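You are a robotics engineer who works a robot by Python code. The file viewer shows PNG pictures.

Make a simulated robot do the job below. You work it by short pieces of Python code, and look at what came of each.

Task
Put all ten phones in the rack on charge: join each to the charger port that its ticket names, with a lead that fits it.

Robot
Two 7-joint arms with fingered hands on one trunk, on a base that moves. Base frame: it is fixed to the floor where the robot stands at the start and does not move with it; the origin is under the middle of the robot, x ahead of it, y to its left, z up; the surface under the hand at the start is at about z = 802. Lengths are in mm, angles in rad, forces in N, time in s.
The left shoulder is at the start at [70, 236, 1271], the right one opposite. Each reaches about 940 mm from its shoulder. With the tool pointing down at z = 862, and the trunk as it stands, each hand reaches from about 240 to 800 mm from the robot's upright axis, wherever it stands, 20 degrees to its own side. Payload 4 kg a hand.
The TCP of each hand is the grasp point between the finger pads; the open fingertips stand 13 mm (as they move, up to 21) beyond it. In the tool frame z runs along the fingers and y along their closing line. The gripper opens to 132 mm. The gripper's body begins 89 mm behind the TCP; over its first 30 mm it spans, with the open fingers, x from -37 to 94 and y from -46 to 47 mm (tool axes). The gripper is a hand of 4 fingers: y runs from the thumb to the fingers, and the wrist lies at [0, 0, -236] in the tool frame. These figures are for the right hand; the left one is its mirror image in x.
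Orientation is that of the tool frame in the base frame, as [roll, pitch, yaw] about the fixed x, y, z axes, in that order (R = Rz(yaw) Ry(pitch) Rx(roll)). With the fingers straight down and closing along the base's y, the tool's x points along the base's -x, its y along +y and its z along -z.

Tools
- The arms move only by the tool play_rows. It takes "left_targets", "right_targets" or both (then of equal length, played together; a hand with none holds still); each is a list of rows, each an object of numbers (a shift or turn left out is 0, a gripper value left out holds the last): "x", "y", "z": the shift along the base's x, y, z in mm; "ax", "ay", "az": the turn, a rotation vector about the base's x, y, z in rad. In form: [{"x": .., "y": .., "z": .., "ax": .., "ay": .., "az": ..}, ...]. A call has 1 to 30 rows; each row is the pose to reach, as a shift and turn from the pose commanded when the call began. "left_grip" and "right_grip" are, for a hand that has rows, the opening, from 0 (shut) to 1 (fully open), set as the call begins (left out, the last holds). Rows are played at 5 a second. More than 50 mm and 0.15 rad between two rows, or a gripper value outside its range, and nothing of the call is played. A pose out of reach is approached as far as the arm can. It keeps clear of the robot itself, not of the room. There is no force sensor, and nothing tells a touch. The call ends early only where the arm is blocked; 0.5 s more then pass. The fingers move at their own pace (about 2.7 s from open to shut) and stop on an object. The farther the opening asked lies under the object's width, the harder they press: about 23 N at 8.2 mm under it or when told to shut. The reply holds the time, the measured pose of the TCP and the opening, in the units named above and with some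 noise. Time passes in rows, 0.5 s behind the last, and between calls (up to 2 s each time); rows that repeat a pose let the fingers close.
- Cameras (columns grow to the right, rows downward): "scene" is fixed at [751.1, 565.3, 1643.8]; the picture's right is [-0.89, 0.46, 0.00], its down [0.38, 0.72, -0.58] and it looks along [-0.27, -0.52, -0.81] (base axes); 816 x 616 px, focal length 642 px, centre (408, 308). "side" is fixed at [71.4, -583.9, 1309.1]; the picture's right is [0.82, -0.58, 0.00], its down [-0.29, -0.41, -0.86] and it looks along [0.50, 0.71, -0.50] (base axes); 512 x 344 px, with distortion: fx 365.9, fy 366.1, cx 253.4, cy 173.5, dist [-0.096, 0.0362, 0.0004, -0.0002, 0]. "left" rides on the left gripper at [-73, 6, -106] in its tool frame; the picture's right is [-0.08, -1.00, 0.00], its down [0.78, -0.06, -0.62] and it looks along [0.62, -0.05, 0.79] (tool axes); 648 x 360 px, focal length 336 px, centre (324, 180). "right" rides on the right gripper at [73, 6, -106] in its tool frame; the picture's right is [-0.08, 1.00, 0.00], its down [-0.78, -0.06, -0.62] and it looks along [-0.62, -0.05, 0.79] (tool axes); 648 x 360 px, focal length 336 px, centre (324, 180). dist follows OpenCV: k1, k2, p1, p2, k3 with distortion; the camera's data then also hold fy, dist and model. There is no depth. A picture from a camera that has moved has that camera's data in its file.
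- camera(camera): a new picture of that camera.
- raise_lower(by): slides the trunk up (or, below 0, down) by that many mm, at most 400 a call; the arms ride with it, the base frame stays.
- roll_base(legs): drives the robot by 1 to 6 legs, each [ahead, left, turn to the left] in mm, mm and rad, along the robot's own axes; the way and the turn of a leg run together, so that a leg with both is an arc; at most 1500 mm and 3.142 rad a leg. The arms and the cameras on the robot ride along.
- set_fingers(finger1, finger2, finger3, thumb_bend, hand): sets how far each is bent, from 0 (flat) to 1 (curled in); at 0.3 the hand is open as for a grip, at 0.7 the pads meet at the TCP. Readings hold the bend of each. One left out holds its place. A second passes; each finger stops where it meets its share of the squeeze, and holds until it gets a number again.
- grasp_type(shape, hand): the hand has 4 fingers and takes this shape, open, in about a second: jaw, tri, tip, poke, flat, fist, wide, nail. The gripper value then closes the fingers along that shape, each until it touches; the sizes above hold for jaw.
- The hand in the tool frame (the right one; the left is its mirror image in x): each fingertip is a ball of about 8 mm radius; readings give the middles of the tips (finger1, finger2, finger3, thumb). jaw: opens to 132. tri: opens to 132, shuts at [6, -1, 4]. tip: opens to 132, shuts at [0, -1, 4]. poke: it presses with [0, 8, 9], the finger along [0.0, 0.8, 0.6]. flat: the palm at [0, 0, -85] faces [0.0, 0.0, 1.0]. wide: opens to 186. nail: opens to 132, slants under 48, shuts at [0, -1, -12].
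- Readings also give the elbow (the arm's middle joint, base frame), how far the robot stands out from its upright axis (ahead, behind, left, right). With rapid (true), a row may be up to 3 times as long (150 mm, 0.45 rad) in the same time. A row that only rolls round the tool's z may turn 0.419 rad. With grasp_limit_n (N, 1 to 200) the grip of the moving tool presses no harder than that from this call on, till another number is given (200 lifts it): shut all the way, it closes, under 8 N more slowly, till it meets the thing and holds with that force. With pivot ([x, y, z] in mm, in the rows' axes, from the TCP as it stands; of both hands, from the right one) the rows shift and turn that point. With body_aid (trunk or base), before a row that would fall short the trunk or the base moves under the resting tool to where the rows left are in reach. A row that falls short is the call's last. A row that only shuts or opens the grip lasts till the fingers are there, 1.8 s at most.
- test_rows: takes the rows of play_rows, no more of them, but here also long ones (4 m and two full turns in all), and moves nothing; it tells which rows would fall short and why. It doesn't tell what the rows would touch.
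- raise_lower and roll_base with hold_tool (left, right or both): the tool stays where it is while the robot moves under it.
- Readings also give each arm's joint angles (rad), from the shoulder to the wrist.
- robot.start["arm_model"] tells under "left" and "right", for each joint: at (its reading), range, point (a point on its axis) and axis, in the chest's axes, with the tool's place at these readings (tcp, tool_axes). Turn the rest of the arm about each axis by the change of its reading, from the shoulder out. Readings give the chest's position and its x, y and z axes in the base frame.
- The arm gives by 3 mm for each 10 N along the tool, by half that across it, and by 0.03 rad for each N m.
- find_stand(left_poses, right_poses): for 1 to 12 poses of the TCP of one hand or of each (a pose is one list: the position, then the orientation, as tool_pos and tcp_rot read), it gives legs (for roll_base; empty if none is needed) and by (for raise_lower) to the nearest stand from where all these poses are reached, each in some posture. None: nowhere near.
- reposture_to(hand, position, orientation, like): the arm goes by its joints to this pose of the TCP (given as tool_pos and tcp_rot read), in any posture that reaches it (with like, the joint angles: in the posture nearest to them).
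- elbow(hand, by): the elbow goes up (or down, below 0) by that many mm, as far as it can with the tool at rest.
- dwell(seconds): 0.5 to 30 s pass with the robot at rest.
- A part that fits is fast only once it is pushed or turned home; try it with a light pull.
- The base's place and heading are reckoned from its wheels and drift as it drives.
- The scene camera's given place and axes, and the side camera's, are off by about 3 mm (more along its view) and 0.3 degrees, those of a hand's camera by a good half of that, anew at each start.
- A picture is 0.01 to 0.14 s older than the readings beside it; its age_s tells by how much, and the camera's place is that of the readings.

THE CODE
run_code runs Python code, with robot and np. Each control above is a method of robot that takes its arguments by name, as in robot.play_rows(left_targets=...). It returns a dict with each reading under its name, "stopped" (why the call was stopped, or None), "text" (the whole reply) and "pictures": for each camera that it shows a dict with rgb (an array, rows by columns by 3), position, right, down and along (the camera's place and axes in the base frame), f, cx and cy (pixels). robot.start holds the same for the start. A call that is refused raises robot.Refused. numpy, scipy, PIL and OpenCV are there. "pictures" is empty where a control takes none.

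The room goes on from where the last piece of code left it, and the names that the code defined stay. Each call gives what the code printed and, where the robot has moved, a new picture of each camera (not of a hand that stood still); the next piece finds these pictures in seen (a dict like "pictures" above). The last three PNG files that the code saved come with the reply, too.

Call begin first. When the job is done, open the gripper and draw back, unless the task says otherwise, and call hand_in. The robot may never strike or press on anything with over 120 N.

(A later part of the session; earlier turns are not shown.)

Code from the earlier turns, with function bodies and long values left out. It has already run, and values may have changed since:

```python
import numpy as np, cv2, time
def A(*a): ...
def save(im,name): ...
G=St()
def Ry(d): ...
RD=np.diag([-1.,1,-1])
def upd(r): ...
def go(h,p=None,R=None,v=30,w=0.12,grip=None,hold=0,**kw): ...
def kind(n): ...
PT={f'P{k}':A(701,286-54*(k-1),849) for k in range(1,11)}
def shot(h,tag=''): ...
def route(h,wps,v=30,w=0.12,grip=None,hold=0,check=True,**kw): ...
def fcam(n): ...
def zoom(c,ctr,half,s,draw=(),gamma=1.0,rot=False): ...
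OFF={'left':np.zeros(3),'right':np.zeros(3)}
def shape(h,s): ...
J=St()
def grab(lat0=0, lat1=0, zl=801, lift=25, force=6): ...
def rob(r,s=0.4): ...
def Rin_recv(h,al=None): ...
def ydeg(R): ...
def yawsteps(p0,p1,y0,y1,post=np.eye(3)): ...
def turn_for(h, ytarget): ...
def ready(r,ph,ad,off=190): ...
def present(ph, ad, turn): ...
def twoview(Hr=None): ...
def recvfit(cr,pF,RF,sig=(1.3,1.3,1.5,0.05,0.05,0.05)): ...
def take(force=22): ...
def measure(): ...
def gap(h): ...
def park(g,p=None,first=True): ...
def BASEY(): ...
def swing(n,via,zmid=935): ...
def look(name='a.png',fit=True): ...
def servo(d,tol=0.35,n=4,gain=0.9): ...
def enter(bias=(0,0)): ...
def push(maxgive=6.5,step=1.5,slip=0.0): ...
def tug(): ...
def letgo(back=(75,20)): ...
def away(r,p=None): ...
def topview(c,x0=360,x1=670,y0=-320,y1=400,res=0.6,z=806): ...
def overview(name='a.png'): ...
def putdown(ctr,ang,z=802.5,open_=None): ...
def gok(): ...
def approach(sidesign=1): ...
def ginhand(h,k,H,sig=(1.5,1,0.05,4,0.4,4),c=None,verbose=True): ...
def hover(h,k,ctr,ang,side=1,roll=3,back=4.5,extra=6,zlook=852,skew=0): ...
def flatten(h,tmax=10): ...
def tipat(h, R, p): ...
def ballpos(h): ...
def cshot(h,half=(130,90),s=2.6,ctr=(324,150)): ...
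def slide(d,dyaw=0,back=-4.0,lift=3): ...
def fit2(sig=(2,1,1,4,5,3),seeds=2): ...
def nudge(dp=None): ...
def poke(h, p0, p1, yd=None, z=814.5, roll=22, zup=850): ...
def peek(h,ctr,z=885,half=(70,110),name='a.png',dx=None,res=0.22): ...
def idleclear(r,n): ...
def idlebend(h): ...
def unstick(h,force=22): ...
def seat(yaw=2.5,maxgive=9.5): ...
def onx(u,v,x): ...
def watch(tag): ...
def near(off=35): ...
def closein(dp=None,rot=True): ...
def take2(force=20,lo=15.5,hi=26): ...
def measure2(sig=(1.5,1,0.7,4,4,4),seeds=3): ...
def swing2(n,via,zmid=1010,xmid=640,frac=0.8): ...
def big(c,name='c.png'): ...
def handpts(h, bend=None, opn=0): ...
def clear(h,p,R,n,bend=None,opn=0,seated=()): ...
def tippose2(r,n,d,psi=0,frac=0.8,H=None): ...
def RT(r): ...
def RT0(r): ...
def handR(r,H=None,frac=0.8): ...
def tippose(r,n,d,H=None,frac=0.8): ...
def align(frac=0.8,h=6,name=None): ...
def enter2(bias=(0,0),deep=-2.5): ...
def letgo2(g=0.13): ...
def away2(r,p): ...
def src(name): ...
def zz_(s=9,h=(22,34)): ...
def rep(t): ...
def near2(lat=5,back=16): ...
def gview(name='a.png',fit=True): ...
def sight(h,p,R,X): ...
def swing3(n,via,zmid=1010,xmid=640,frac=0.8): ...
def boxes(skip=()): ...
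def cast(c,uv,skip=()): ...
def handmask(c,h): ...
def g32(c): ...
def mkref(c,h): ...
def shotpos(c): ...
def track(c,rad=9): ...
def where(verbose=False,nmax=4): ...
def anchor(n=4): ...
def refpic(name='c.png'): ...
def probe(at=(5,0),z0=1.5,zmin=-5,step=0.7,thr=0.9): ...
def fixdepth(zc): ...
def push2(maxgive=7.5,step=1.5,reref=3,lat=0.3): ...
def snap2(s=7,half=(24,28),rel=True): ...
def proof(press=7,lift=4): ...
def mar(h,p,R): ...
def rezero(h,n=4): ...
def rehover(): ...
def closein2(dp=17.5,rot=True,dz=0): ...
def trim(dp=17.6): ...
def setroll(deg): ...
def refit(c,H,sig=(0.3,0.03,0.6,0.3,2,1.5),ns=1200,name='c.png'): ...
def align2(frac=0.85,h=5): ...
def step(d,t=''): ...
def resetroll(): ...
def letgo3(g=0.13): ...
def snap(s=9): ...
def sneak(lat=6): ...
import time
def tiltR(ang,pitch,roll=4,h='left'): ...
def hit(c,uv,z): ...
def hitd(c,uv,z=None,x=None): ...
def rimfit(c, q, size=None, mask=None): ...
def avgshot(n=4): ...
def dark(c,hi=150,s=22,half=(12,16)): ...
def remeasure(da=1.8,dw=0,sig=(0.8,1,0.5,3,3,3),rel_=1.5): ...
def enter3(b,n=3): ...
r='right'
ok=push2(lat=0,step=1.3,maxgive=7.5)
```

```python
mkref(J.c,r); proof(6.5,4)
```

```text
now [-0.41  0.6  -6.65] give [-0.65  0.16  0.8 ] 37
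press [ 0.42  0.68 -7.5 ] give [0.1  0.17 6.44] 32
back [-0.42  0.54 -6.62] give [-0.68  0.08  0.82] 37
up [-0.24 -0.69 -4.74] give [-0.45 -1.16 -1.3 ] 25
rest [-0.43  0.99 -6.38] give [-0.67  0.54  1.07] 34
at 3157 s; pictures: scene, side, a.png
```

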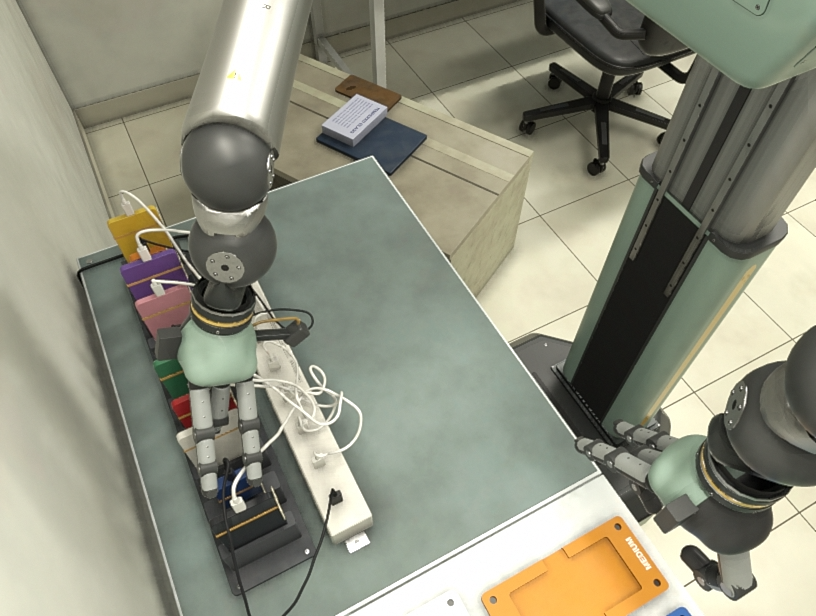

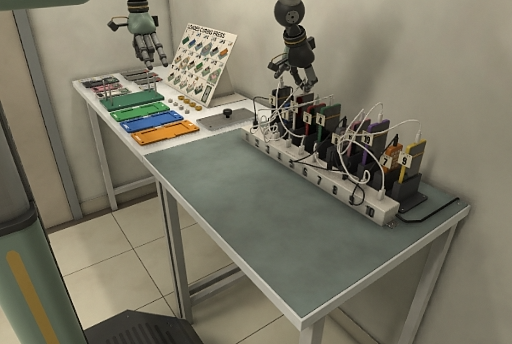

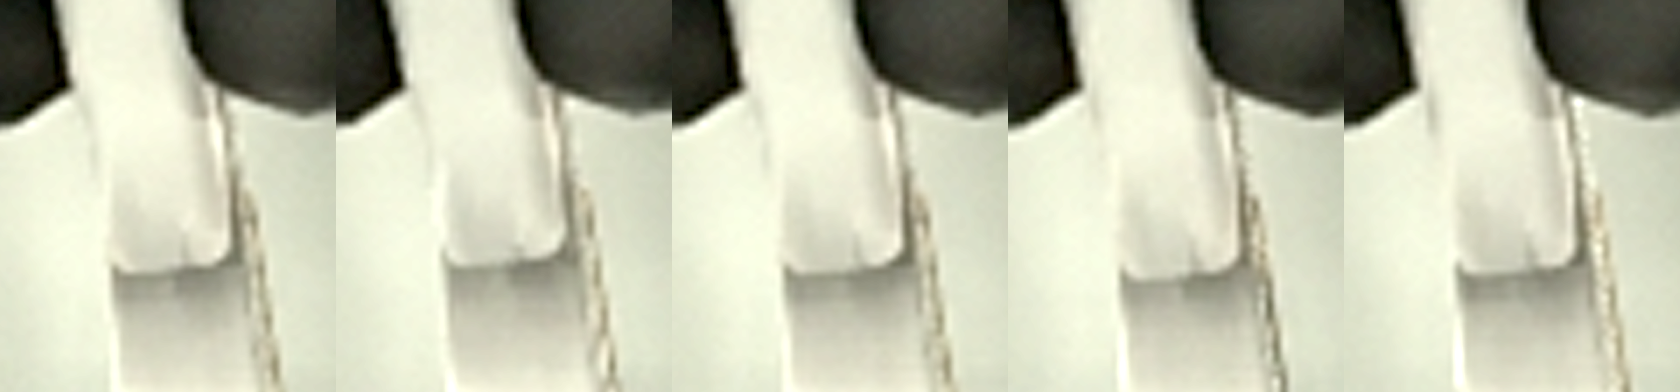

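```python
letgo3()
p0,R0=G.cmd[r]; route(r,[(A(640,120,1110),R0),(A(500,-150,1080),RD)],v=30,w=0.1,hold=1)
cs=fcam('scene'); save(zoom(cs,(250,300),(170,130),3.8),'a.png'); save(zoom(cs,(270,470),(170,145),3.6),'b.png')
```

```text
at 3167 s; pictures: scene, right, side, c.png, a.png, b.png
```

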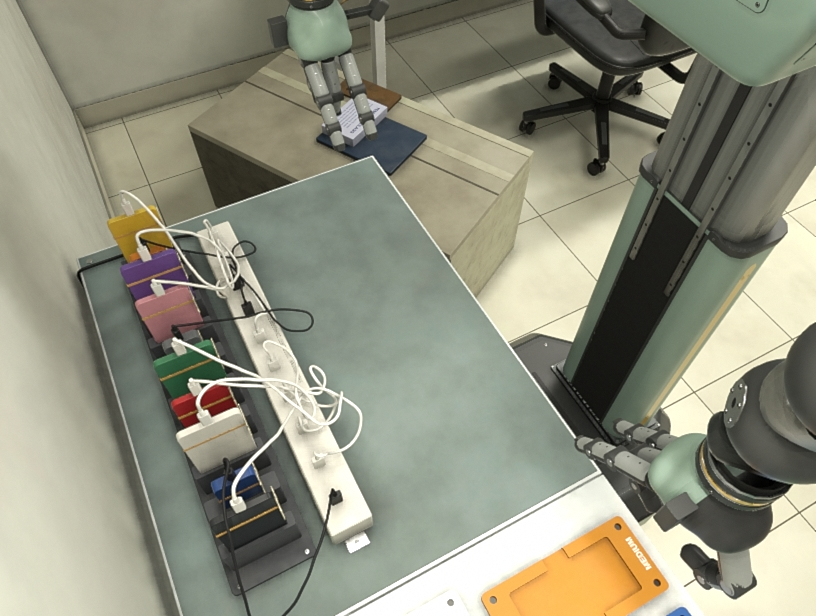

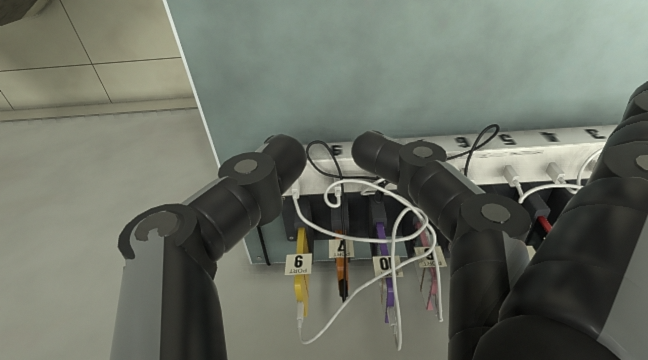

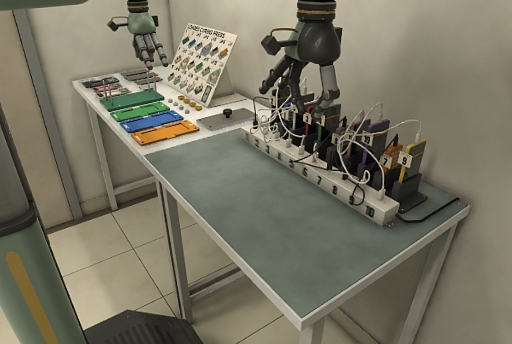

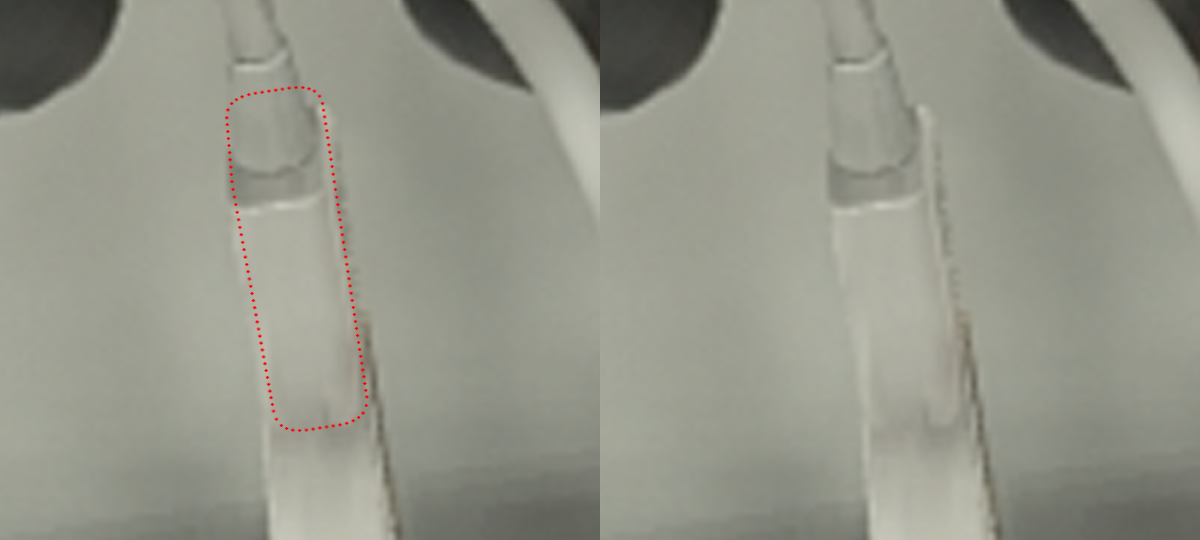

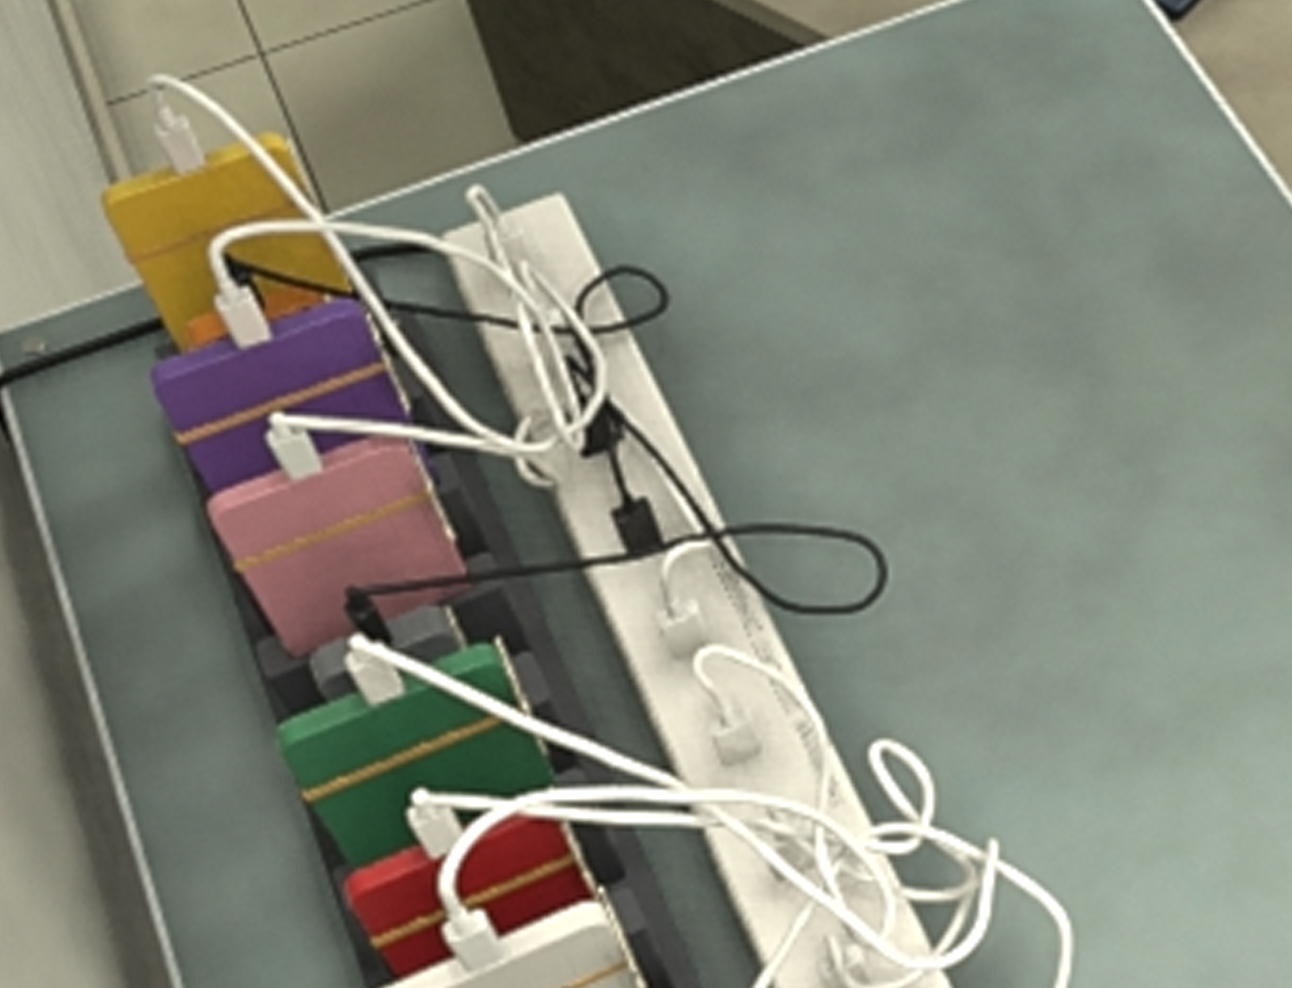

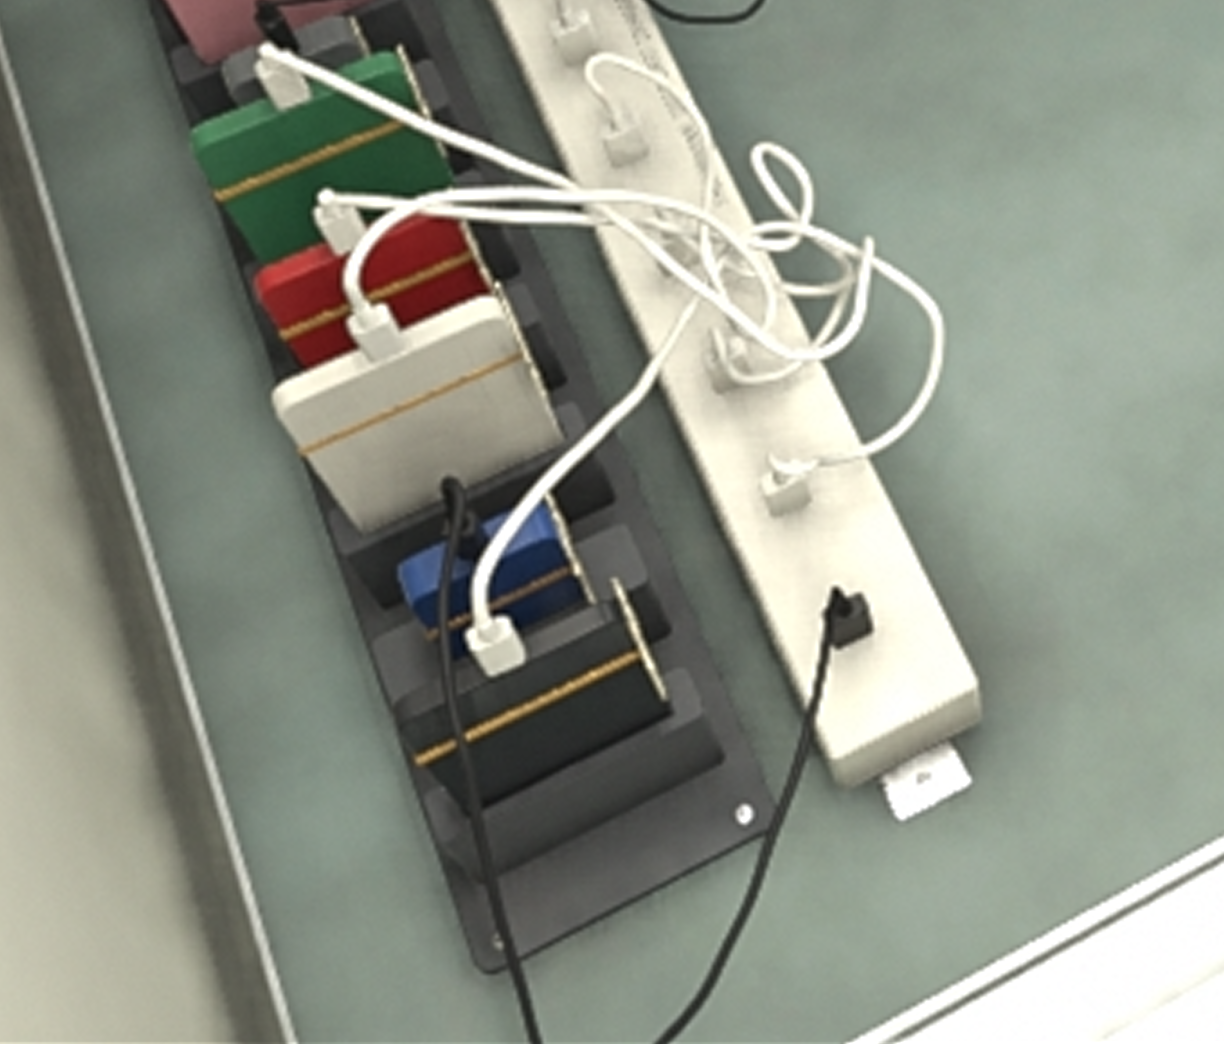

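```python
r='right'; J.ref=None
upd(robot.grasp_type(shape='wide',hand=r)); go(r,grip=1.0,hold=3)
Rv=Ry(-27)@RD; print(Rv[:,2])
SV=[]
for y in (-170,-60,45,150,250):
    route(r,[(A(545,y,925),Rv)],v=25,w=0.08,hold=3); c=shot(r); c2=dict(c); c2['position']=c['position']+OFF[r]; SV.append(c2)
ims=[]
for i,nm in enumerate(['P%d'%j for j in range(1,11)]):
    c=min(SV,key=lambda c:abs(c['position'][1]-PT[nm][1]))
    im=zoom(c,PT[nm]+A(0,0,4),(26,48),5,[('plug','usb_b',PT[nm],RT('right'))],gamma=0.9,rot=True); cv2.putText(im,nm,(5,25),0,0.8,(0,0,255),2); ims.append(im)
save(np.vstack([np.hstack(ims[:5]),np.hstack(ims[5:])]),'a.png')
save(np.vstack([cv2.resize(SV[i]['rgb'][::-1,::-1],None,fx=2,fy=2,interpolation=cv2.INTER_CUBIC) for i in (0,2)]),'b.png')
save(np.vstack([cv2.resize(SV[i]['rgb'][::-1,::-1],None,fx=2,fy=2,interpolation=cv2.INTER_CUBIC) for i in (3,4)]),'c.png')
```

```text
[ 0.45  0.   -0.89]
at 3178 s; pictures: scene, right, side, a.png, b.png, c.png
```

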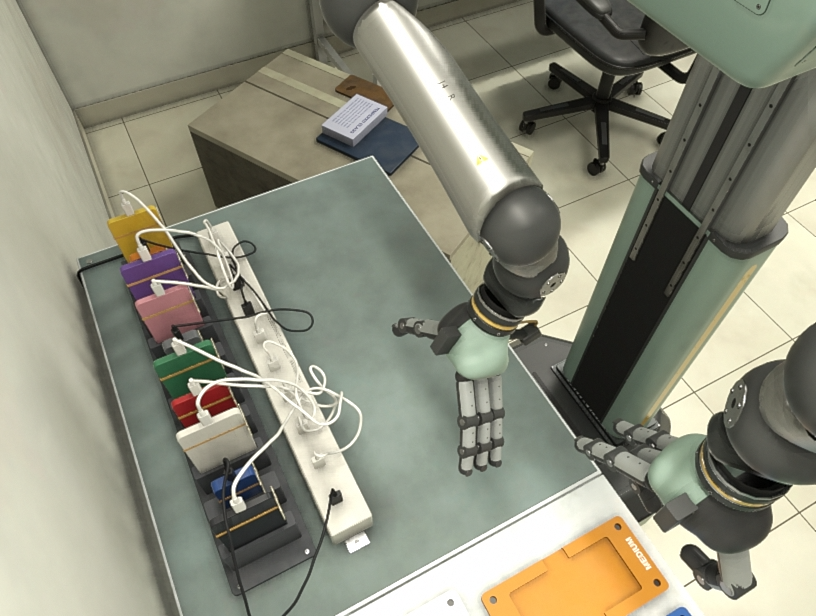

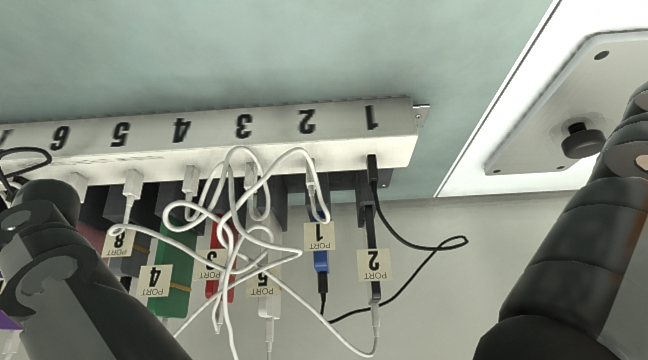

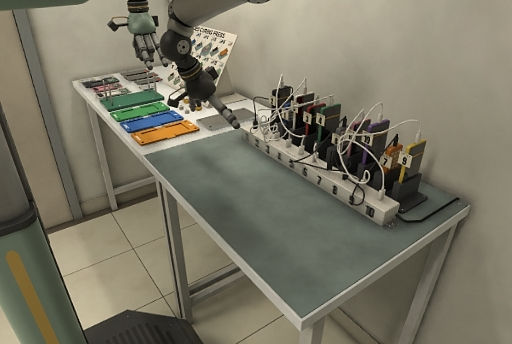

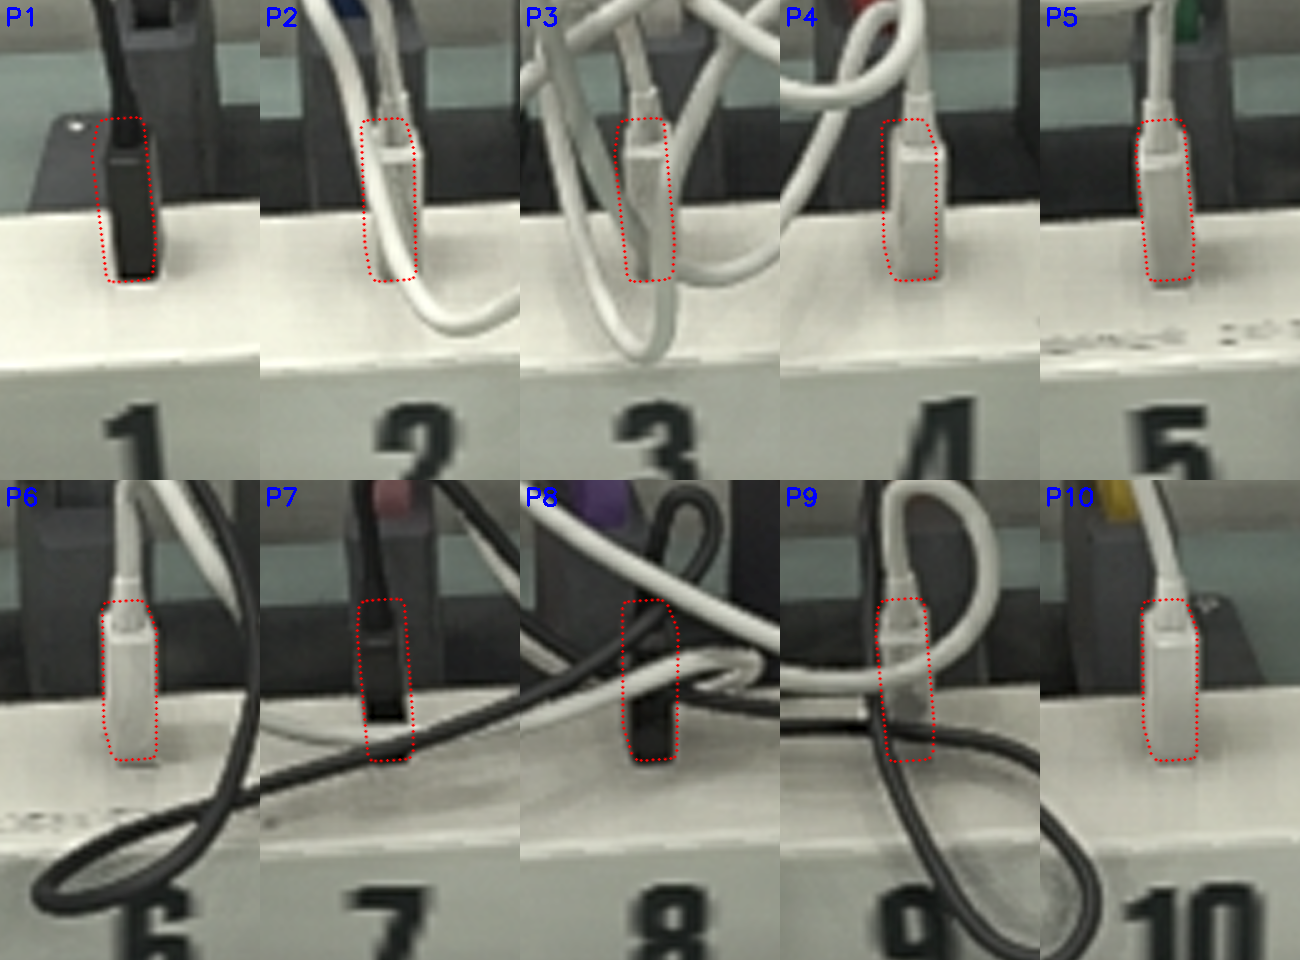

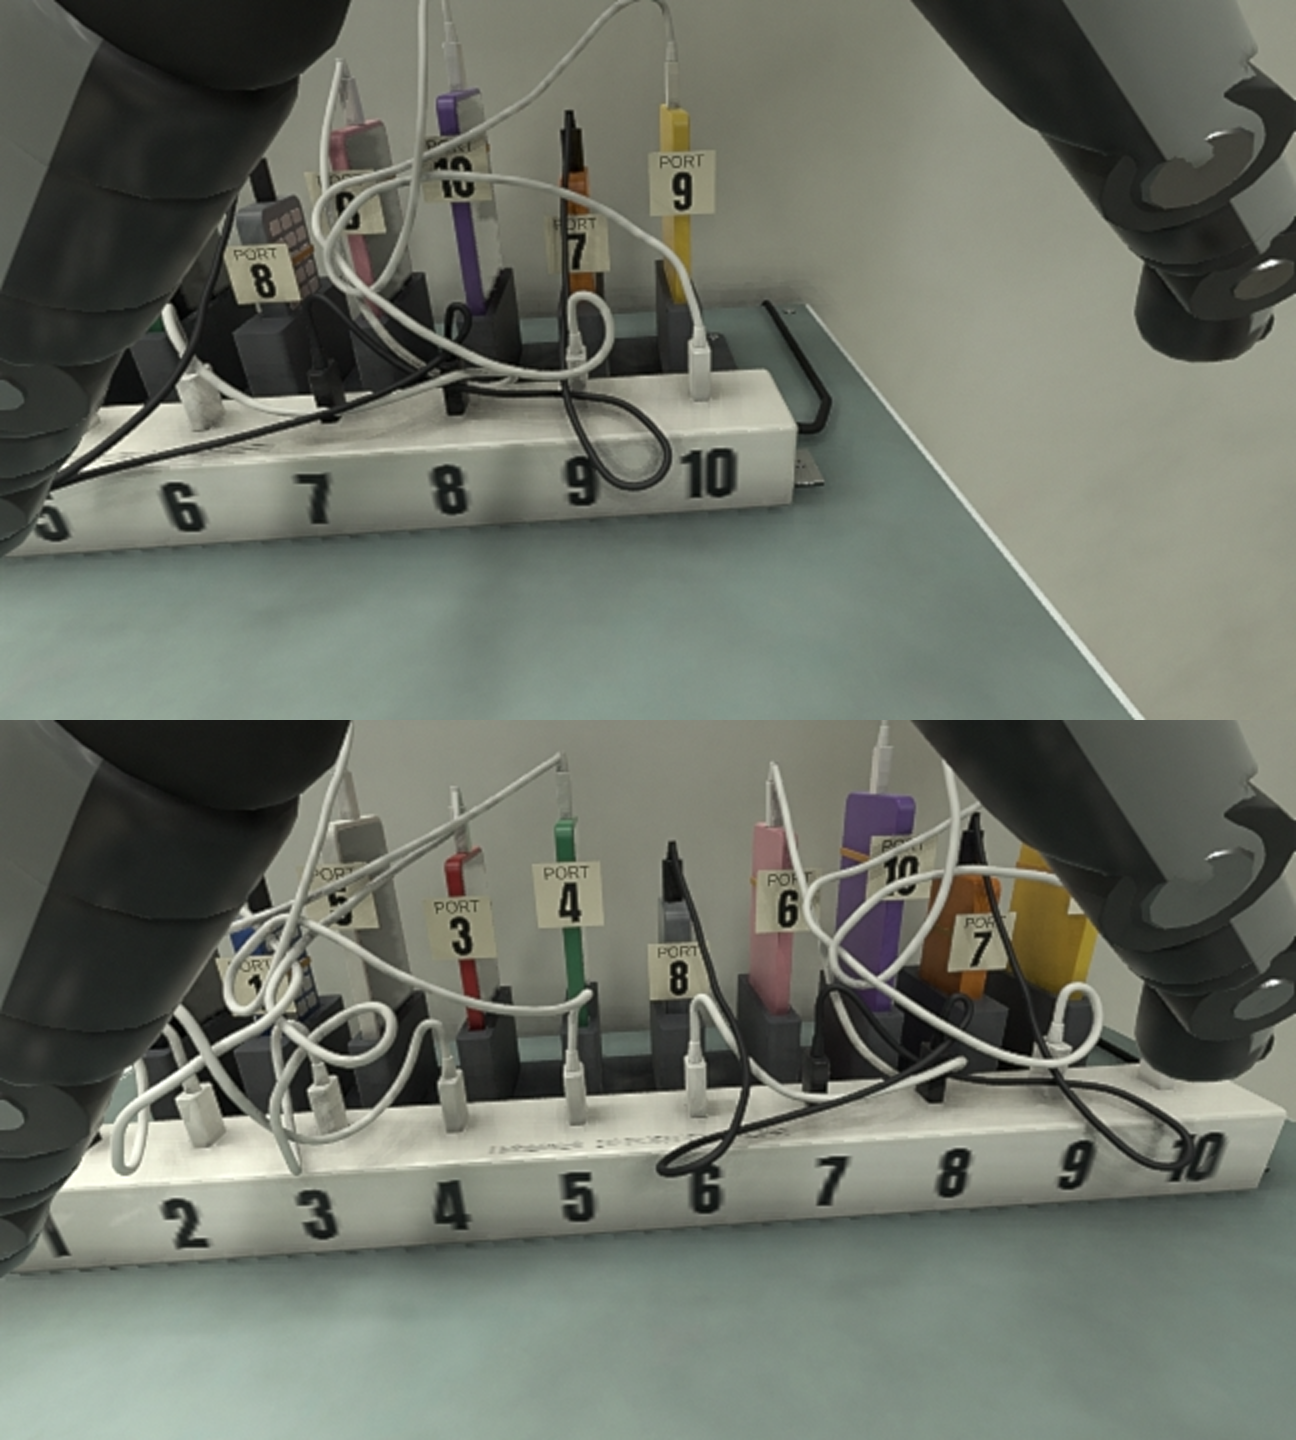

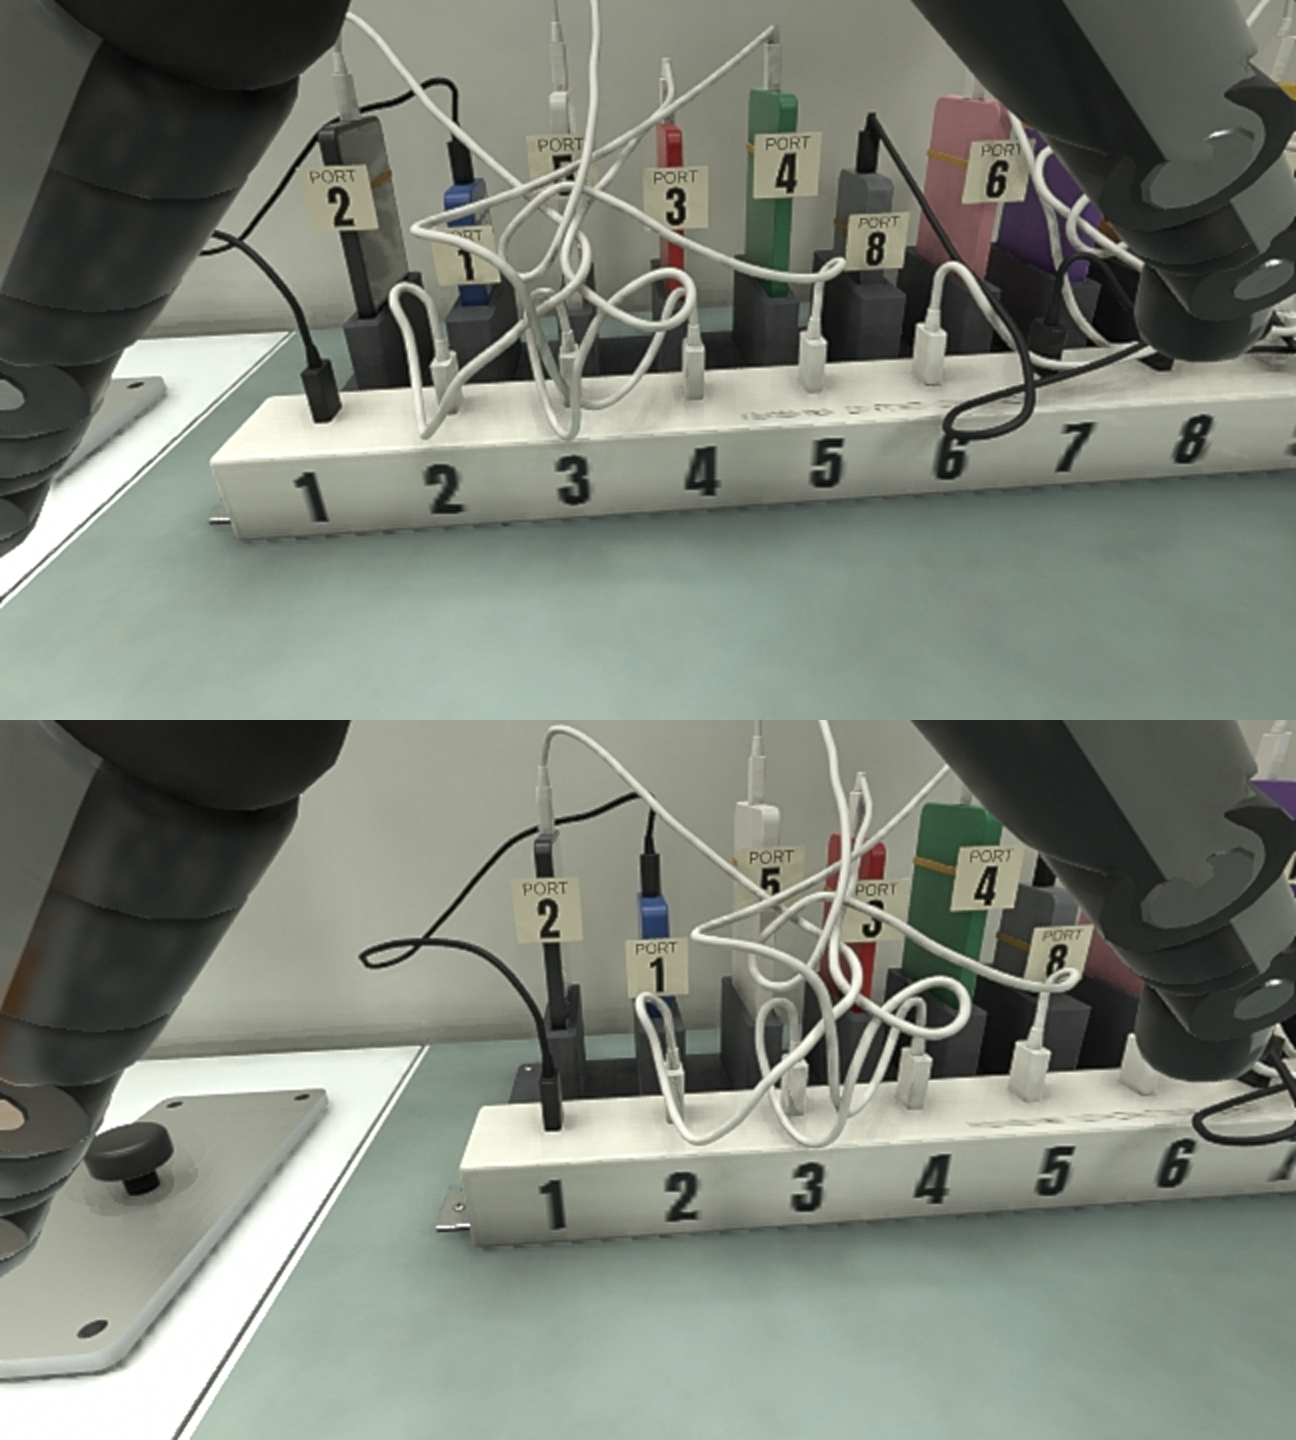

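```python
Rv=Ry(-36)@RD; SV2=[]
route(r,[(A(560,250,1060),Rv)],v=25,w=0.08)
for y in (255,150,40,-65,-170):
    route(r,[(A(705,y,1062),Rv)],v=22,w=0.08,hold=3); c=shot(r); c2=dict(c); c2['position']=c['position']+OFF[r]; SV2.append(c2)
route(r,[(A(540,-200,1090),Ry(-10)@RD)],v=25,w=0.08,hold=1)
ims=[]
for nm in ['black','blue','white','red','green','grey','pink','purple','orange','yellow']:
    c=min(SV2,key=lambda c:abs(c['position'][1]-PT[nm][1])); k='pin_b' if kind(nm)=='round' else 'c_b'
    im=zoom(c,PT[nm]+A(0,0,8),(20,36),7,[('plug',k,PT[nm],RT('right'))],gamma=0.8,rot=True); cv2.putText(im,nm,(5,25),0,0.8,(0,0,255),2); ims.append(im)
save(np.vstack([np.hstack(ims[:5]),np.hstack(ims[5:])]),'a.png')
save(np.vstack([cv2.resize(SV2[i]['rgb'][::-1,::-1],None,fx=2,fy=2,interpolation=cv2.INTER_CUBIC) for i in (1,3)]),'b.png')
```

```text
at 3192 s; pictures: scene, right, side, a.png, b.png
```

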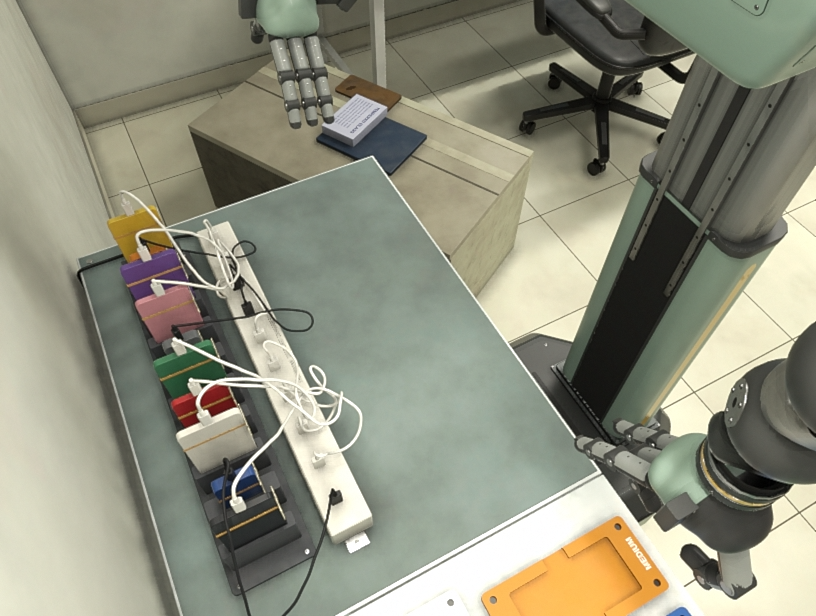

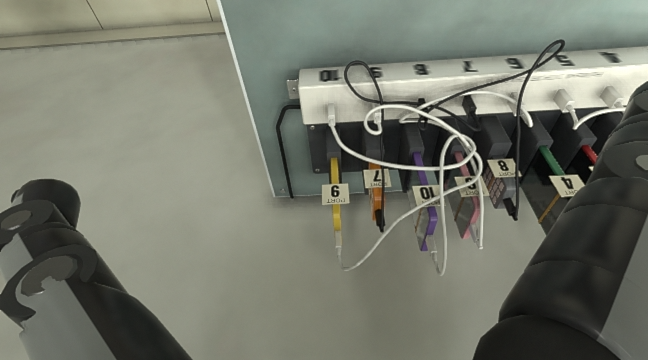

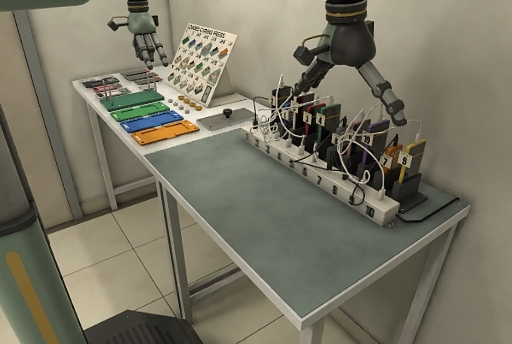

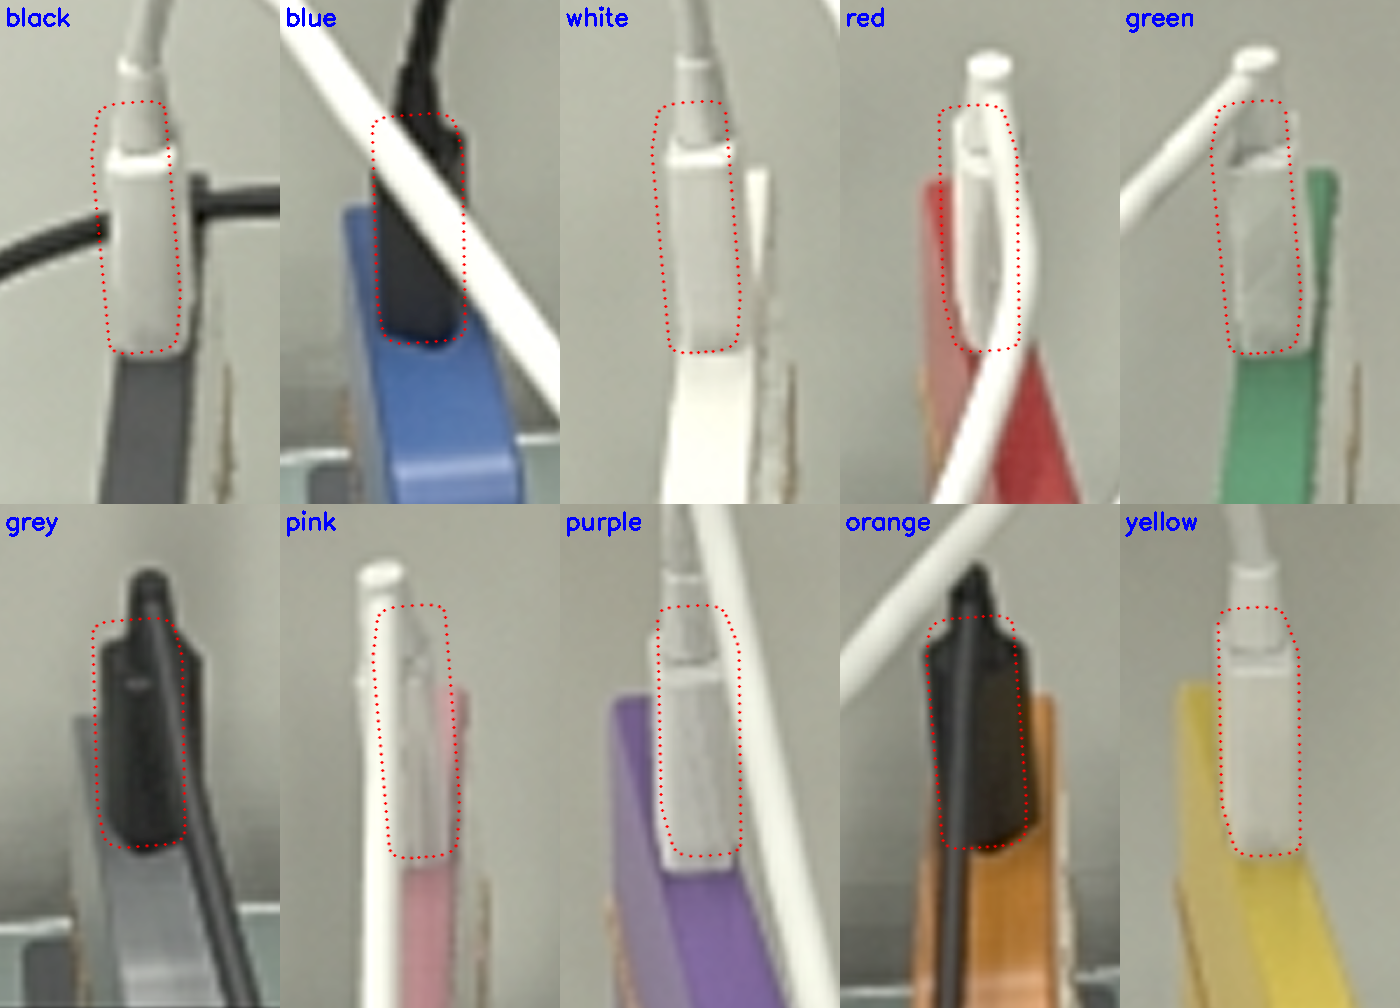

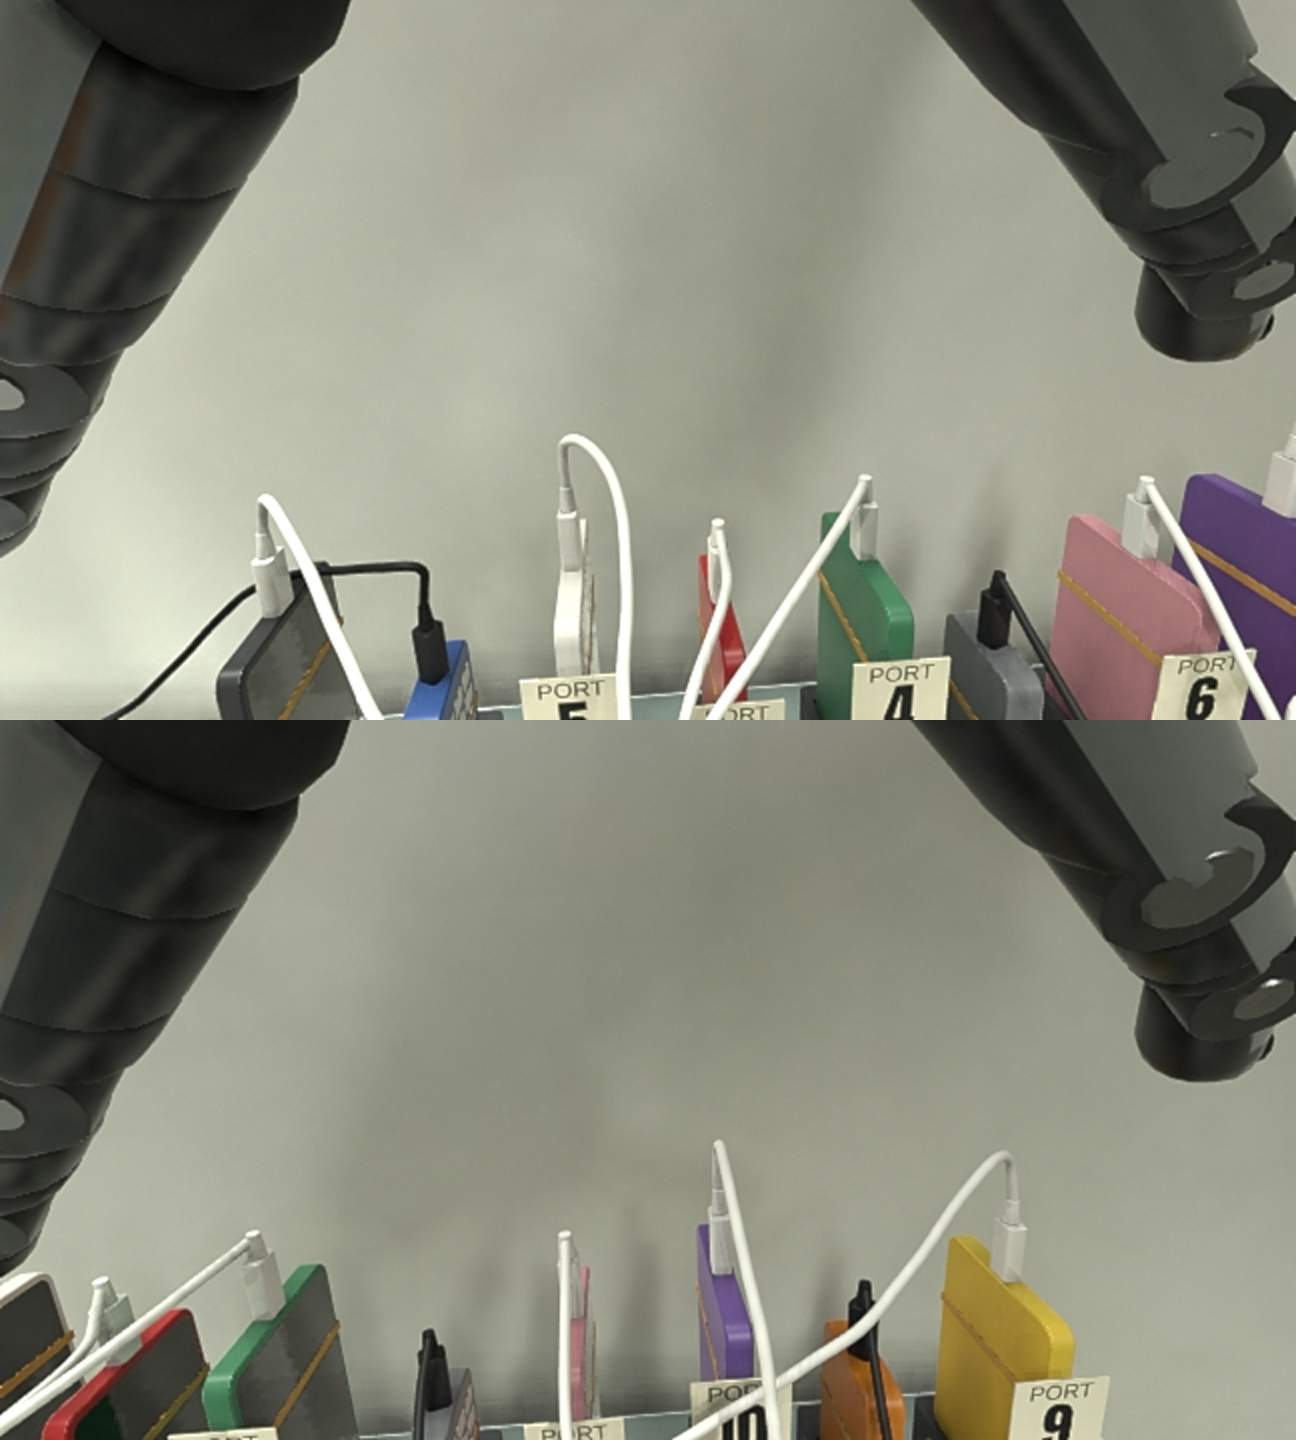

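```python
upd(robot.grasp_type(shape='jaw',hand='right')); upd(robot.grasp_type(shape='jaw',hand='left'))
route('right',[(A(450,-200,1100),RD)],v=25,w=0.08,grip=1.0,hold=3)
p0,R0=G.cmd['left']; route('left',[(A(440,520,1100),R0)],v=25,grip=1.0,hold=3)
upd(robot.dwell(seconds=4))
print(G.last['left_width'],G.last['right_width'],G.last['left_tool_pos'],G.last['right_tool_pos'],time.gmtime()[3:5])
s0=robot.start['pictures']; a=fcam('scene'); b=fcam('side')
save(np.hstack([s0['scene']['rgb'],a['rgb']]),'a.png')
save(cv2.resize(np.hstack([s0['side']['rgb'],b['rgb']]),None,fx=1.6,fy=1.6,interpolation=cv2.INTER_CUBIC),'b.png')
```

```text
131.4 132.1 [441.2, 519.4, 1101.0] [448.7, -202.5, 1100.2] (7, 11)
at 3201 s; pictures: scene, right, left, side, a.png, b.png
```

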